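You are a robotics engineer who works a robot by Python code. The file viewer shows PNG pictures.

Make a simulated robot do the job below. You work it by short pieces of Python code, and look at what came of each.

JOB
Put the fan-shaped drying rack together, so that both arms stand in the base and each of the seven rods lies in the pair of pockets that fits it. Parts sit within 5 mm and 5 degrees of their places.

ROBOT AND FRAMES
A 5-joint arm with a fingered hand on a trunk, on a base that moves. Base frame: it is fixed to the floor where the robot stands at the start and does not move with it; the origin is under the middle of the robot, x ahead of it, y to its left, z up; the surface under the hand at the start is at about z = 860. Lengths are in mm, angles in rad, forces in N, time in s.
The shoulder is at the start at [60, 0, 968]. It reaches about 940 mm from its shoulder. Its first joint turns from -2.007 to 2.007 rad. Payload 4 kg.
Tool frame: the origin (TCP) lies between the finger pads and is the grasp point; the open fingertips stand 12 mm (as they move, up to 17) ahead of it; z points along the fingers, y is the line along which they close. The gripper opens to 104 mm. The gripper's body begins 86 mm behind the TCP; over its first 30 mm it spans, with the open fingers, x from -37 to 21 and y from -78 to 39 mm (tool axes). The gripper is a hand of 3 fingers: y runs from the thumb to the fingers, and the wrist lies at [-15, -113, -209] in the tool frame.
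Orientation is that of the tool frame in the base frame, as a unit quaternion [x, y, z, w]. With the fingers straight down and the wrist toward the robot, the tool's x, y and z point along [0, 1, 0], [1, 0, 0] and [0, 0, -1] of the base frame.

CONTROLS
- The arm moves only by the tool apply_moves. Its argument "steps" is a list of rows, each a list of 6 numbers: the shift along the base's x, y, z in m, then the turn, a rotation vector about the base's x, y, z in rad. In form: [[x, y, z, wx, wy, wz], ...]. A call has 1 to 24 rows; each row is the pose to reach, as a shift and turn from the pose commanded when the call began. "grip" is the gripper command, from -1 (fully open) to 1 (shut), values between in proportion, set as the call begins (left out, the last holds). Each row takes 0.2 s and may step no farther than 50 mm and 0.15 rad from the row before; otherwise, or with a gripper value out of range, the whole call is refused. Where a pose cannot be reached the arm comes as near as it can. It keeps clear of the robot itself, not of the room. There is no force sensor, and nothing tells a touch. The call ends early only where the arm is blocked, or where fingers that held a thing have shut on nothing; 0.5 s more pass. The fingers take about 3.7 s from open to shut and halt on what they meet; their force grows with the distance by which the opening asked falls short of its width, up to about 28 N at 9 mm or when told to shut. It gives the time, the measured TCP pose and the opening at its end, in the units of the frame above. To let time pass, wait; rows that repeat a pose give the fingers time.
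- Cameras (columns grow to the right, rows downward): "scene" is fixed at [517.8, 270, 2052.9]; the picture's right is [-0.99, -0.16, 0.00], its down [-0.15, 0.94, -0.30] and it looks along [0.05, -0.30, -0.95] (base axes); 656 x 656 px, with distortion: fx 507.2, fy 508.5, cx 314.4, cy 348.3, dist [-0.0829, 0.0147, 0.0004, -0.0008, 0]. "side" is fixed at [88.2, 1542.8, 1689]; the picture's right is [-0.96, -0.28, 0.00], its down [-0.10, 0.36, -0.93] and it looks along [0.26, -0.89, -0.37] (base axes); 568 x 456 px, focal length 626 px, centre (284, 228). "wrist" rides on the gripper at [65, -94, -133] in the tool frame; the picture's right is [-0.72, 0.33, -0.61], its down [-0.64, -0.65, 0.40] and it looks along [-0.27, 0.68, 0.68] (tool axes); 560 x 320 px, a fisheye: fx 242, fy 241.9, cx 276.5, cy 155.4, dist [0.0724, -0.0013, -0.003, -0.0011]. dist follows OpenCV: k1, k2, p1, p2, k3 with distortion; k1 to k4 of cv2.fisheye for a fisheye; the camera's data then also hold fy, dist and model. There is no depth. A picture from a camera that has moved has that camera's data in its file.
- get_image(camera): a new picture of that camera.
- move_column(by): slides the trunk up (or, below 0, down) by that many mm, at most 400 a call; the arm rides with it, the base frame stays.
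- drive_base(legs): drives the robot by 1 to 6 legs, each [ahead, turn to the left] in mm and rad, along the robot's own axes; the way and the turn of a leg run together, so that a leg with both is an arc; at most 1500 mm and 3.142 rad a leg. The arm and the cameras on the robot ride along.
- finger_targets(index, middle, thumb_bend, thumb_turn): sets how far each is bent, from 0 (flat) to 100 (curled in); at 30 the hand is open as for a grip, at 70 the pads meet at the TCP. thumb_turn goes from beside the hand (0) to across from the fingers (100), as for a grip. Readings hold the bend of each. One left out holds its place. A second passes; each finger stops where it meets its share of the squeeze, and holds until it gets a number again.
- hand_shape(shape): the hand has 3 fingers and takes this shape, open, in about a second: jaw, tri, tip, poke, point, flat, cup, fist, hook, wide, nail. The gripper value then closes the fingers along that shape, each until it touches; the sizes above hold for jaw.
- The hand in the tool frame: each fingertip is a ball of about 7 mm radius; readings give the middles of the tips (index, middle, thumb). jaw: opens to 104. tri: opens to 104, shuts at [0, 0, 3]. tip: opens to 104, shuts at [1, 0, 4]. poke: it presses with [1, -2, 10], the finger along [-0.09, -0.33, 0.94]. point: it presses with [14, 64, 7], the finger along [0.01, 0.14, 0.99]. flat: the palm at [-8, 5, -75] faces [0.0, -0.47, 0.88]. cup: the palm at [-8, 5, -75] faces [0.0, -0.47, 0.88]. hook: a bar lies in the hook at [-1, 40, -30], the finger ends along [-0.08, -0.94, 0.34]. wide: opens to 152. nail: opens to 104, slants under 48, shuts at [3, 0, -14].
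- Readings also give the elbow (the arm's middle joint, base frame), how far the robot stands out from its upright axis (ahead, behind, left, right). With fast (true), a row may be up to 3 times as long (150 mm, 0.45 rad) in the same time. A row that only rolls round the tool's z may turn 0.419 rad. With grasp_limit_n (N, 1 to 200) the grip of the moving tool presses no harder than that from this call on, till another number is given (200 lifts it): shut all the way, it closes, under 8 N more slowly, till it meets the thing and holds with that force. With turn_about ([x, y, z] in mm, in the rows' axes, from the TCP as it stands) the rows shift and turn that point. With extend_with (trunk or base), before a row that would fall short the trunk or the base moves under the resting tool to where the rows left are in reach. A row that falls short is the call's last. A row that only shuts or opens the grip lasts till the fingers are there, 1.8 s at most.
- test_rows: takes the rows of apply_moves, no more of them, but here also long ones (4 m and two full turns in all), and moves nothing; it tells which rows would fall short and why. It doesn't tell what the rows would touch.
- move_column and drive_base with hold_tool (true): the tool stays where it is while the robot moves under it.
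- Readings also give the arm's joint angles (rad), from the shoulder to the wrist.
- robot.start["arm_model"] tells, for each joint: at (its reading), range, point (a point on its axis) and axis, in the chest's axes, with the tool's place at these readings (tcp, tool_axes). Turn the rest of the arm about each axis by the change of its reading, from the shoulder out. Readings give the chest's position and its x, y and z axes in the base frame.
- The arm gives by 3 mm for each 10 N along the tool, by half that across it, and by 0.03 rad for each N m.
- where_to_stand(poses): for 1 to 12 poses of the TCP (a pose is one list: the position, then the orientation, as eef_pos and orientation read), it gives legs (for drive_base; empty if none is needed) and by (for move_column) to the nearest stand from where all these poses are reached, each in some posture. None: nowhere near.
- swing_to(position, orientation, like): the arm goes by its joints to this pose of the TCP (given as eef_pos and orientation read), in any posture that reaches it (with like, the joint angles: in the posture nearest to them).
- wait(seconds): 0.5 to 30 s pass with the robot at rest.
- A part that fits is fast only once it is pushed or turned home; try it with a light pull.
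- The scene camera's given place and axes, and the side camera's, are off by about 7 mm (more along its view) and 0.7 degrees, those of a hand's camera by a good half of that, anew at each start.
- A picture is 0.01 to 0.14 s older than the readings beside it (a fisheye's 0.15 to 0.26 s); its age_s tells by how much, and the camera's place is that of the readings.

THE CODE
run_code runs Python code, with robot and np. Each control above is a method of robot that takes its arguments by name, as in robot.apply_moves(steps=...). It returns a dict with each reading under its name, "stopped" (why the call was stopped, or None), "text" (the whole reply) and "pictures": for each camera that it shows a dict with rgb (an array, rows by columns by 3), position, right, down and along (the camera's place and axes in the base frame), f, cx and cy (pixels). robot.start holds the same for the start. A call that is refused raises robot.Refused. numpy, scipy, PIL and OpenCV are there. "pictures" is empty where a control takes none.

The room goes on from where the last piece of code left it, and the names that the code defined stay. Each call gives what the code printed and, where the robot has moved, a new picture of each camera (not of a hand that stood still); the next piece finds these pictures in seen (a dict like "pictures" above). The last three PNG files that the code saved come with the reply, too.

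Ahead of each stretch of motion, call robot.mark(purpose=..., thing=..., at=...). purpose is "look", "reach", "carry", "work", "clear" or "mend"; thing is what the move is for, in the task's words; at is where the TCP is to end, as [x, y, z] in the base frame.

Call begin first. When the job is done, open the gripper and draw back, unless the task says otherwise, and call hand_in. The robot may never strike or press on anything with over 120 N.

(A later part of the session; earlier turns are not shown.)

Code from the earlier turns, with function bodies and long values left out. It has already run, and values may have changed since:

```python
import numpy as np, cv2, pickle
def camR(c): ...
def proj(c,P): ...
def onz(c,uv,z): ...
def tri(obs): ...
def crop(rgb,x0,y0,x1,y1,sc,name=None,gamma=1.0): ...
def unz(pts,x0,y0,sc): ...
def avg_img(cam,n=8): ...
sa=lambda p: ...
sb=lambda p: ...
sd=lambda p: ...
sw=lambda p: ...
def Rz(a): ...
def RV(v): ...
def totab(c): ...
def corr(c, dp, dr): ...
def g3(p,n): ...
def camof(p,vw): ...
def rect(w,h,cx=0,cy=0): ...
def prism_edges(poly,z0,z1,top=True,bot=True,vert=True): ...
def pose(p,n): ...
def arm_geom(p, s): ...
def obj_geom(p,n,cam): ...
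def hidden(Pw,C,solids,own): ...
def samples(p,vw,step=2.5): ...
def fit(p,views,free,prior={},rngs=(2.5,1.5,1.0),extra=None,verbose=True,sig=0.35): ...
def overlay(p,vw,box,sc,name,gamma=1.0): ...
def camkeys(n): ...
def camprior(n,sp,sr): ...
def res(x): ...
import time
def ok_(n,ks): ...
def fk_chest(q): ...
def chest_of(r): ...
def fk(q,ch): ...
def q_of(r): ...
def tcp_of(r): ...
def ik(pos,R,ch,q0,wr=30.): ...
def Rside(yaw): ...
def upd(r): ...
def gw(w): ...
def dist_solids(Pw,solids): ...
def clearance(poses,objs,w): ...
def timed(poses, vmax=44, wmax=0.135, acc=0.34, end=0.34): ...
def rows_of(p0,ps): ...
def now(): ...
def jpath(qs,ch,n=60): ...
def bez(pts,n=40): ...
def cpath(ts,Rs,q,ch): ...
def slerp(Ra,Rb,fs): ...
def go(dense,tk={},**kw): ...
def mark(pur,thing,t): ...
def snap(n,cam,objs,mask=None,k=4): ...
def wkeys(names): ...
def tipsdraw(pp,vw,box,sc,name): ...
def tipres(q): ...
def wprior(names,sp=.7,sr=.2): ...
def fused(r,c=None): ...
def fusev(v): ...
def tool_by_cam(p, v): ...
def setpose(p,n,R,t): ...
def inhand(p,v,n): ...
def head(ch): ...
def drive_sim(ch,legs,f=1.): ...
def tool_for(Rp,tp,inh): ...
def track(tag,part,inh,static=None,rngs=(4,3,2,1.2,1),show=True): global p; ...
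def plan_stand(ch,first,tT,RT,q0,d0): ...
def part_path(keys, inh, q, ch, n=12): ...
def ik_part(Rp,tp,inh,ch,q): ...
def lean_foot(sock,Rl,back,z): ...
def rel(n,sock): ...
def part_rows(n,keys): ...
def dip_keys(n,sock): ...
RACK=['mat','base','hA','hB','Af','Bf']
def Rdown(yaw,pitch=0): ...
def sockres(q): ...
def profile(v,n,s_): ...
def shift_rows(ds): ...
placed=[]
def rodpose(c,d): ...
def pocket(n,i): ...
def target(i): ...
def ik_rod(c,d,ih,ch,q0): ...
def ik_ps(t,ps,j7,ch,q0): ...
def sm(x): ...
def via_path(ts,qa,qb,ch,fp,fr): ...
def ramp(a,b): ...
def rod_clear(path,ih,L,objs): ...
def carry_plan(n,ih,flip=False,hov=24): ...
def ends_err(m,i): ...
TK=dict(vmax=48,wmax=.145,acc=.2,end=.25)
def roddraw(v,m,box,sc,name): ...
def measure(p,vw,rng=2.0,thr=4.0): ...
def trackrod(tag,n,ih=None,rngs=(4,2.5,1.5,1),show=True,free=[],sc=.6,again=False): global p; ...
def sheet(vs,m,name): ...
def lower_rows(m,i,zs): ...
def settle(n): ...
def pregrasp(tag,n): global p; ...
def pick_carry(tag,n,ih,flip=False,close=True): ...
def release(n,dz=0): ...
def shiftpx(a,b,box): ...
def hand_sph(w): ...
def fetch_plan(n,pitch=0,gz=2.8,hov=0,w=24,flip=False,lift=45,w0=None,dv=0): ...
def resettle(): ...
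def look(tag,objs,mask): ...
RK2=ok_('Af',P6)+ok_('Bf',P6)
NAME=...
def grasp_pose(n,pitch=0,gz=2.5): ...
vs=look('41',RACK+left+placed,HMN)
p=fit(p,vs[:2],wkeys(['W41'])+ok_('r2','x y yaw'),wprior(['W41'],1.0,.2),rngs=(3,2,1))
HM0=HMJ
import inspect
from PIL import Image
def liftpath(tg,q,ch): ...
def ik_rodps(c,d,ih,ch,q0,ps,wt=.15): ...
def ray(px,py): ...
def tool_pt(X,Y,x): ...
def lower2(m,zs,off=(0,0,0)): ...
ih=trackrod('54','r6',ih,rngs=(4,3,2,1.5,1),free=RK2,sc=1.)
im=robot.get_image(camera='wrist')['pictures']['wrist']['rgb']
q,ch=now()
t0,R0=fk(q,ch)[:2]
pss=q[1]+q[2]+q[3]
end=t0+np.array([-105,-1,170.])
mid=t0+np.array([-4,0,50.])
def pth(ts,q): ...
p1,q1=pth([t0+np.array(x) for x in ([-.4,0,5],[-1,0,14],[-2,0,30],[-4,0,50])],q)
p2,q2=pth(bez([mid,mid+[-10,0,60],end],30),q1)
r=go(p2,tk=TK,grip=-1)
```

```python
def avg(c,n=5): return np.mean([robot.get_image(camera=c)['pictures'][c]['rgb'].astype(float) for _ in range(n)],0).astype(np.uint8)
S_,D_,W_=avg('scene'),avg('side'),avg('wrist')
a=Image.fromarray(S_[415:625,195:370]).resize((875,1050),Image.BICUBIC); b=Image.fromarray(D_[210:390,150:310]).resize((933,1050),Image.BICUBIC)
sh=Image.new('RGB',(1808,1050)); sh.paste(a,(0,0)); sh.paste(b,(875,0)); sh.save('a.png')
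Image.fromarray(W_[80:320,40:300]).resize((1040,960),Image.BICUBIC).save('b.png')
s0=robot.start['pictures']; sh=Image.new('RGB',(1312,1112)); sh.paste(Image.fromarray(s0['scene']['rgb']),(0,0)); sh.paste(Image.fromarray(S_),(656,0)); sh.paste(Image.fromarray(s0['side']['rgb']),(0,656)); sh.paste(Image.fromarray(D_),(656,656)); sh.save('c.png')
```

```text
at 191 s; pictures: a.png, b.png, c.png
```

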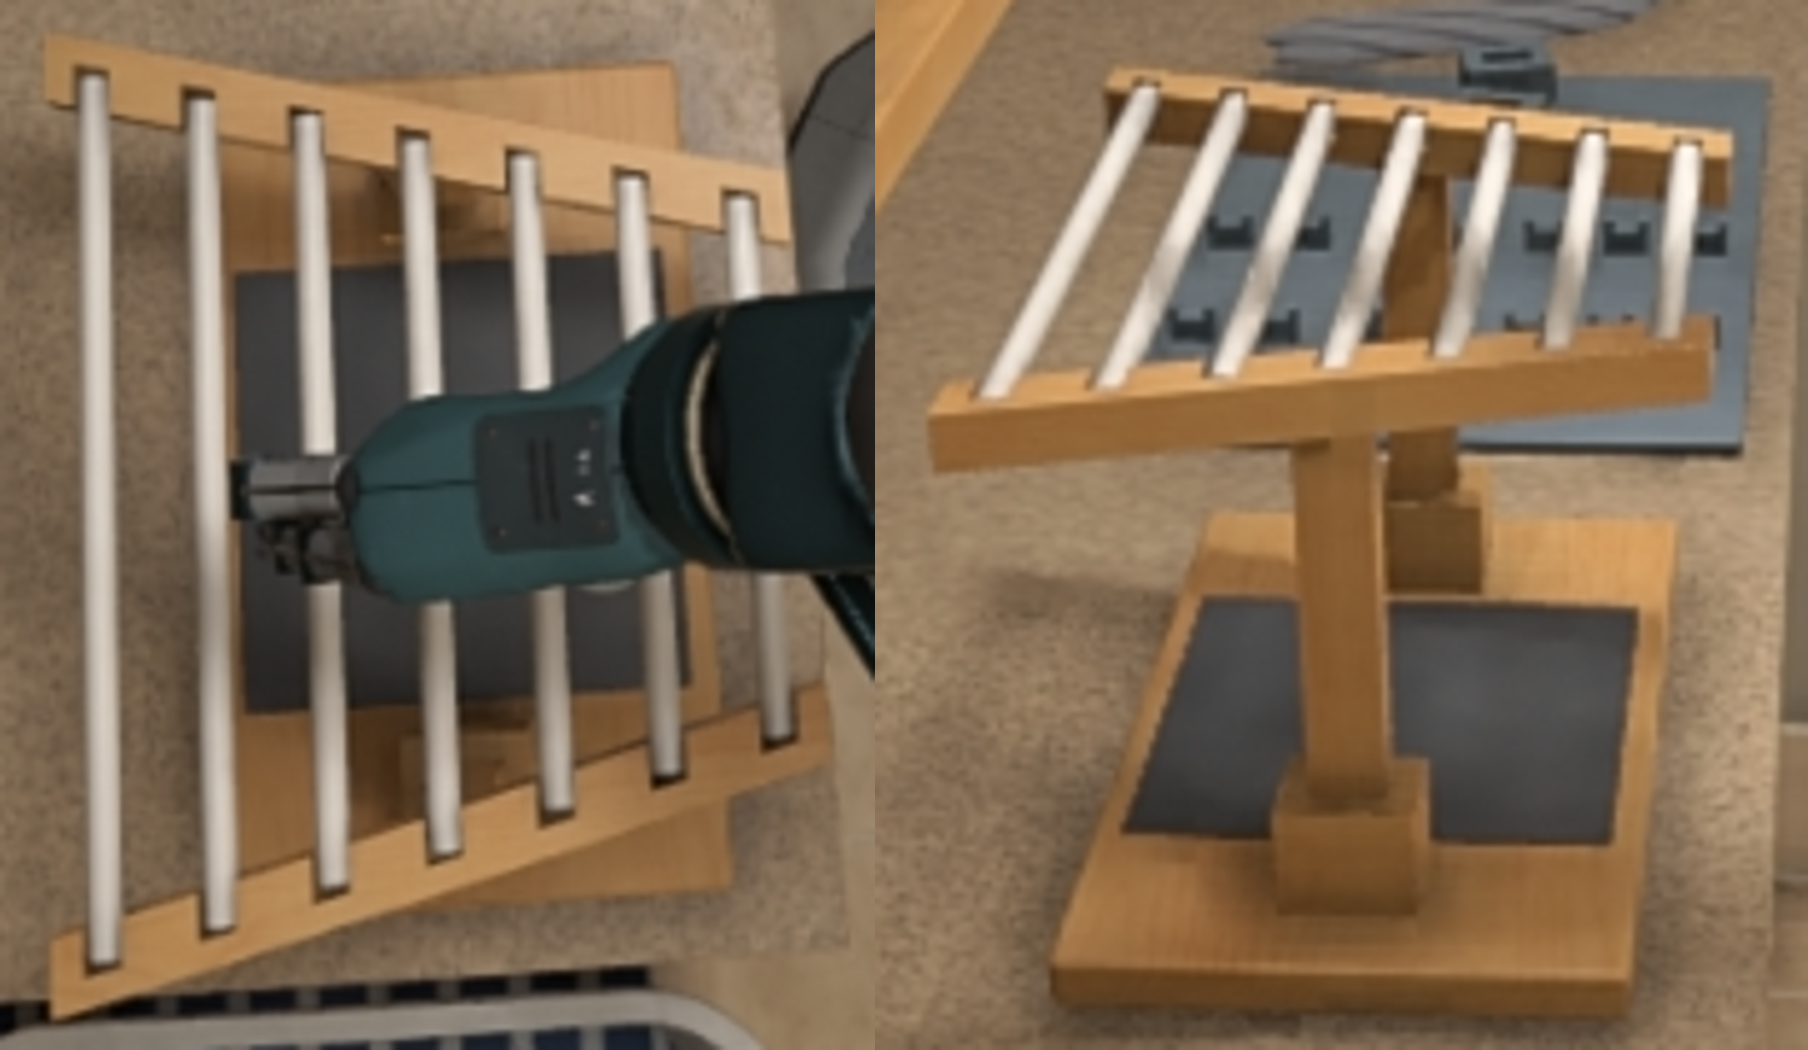

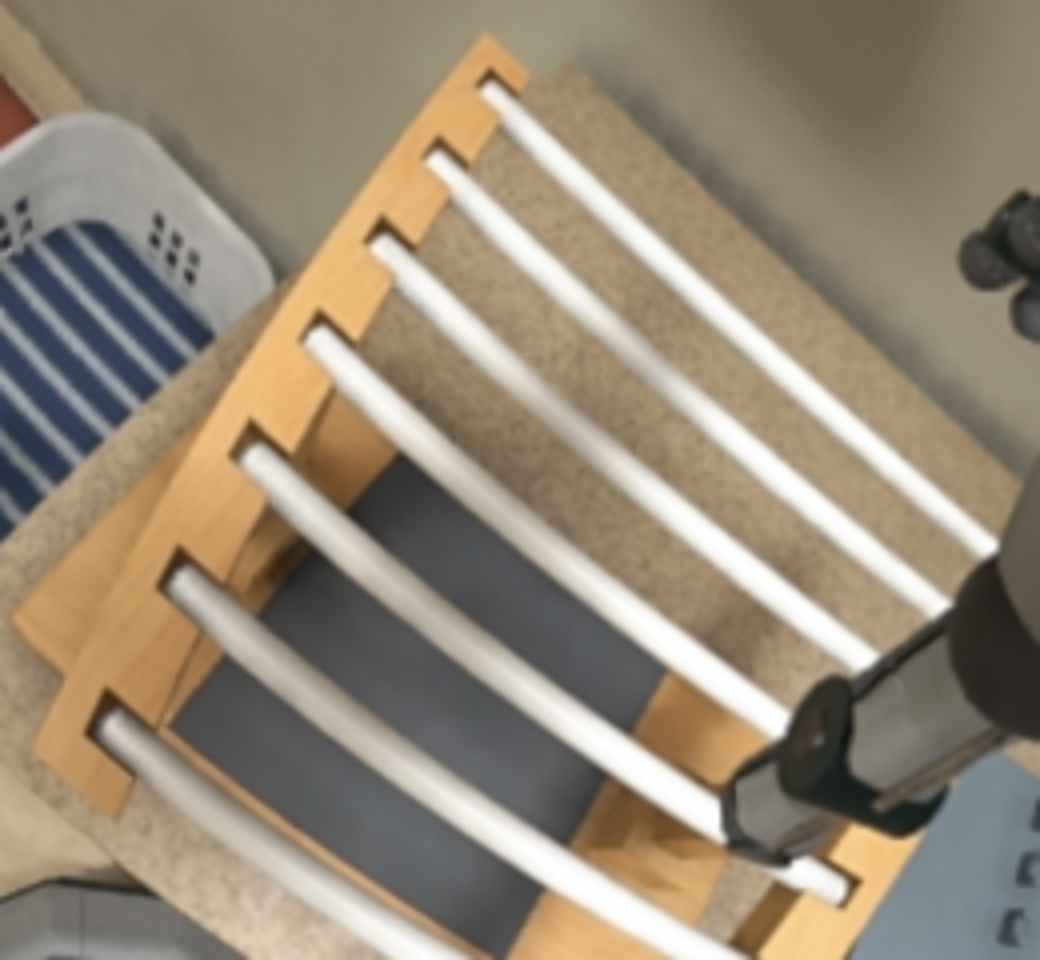

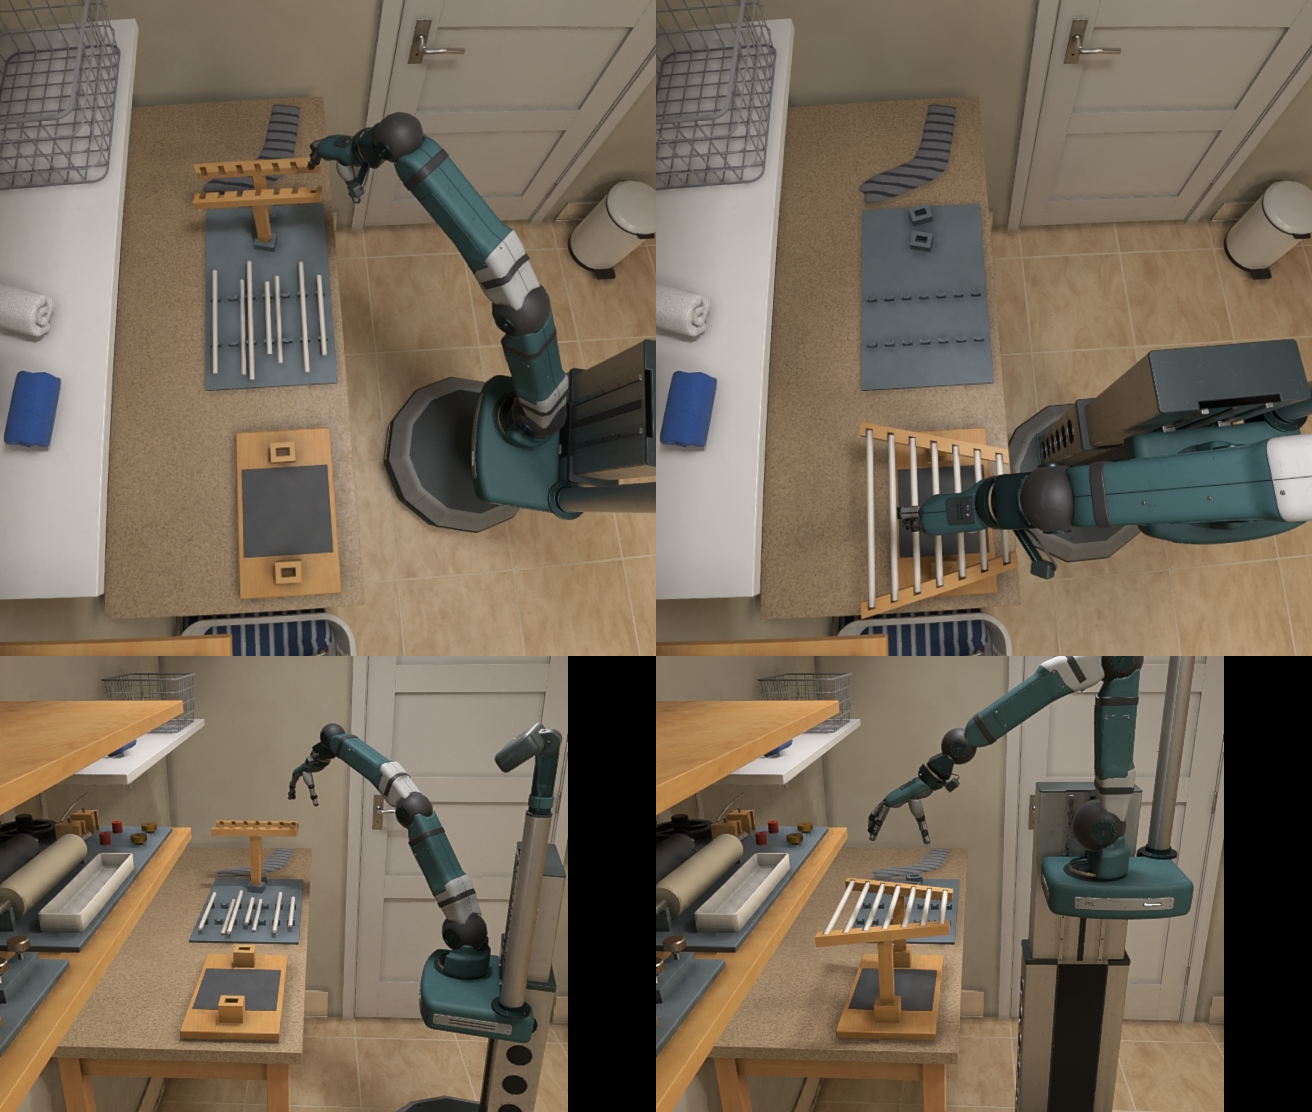

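```python
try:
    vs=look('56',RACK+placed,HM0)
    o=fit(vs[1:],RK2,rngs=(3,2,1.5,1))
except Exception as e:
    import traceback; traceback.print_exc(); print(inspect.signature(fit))
print({k:round(p[k],2) for k in RK2})
```

```text
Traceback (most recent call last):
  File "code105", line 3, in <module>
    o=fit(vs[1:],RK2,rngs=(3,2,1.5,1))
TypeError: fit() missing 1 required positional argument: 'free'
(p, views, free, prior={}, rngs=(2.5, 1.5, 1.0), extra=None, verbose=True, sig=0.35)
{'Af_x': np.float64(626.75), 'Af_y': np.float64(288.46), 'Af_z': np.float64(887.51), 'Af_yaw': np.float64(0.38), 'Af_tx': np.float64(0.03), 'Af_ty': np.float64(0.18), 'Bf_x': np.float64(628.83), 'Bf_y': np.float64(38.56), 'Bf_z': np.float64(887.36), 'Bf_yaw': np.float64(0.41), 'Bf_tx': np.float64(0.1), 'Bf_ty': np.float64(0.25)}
at 194 s; pictures: none, as the robot has not moved
```

```python
o=fit(p,vs[1:],RK2,rngs=(3,2,1.5,1))
```

```text
[(446, 0.14), (535, 0.15)]
Af_x=627.59(0.37), Af_y=285.44(1.51), Af_z=887.58(0.11), Af_yaw=0.41(0.06), Af_tx=-0.75(0.39), Af_ty=-0.25(0.11), Bf_x=628.50(0.32), Bf_y=30.27(1.28), Bf_z=887.00(0.14), Bf_yaw=0.57(0.07), Bf_tx=-1.86(0.33), Bf_ty=0.25(0.09)
at 194 s; pictures: none, as the robot has not moved
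```

Request:
hand_in()

```text
Handed in.
```

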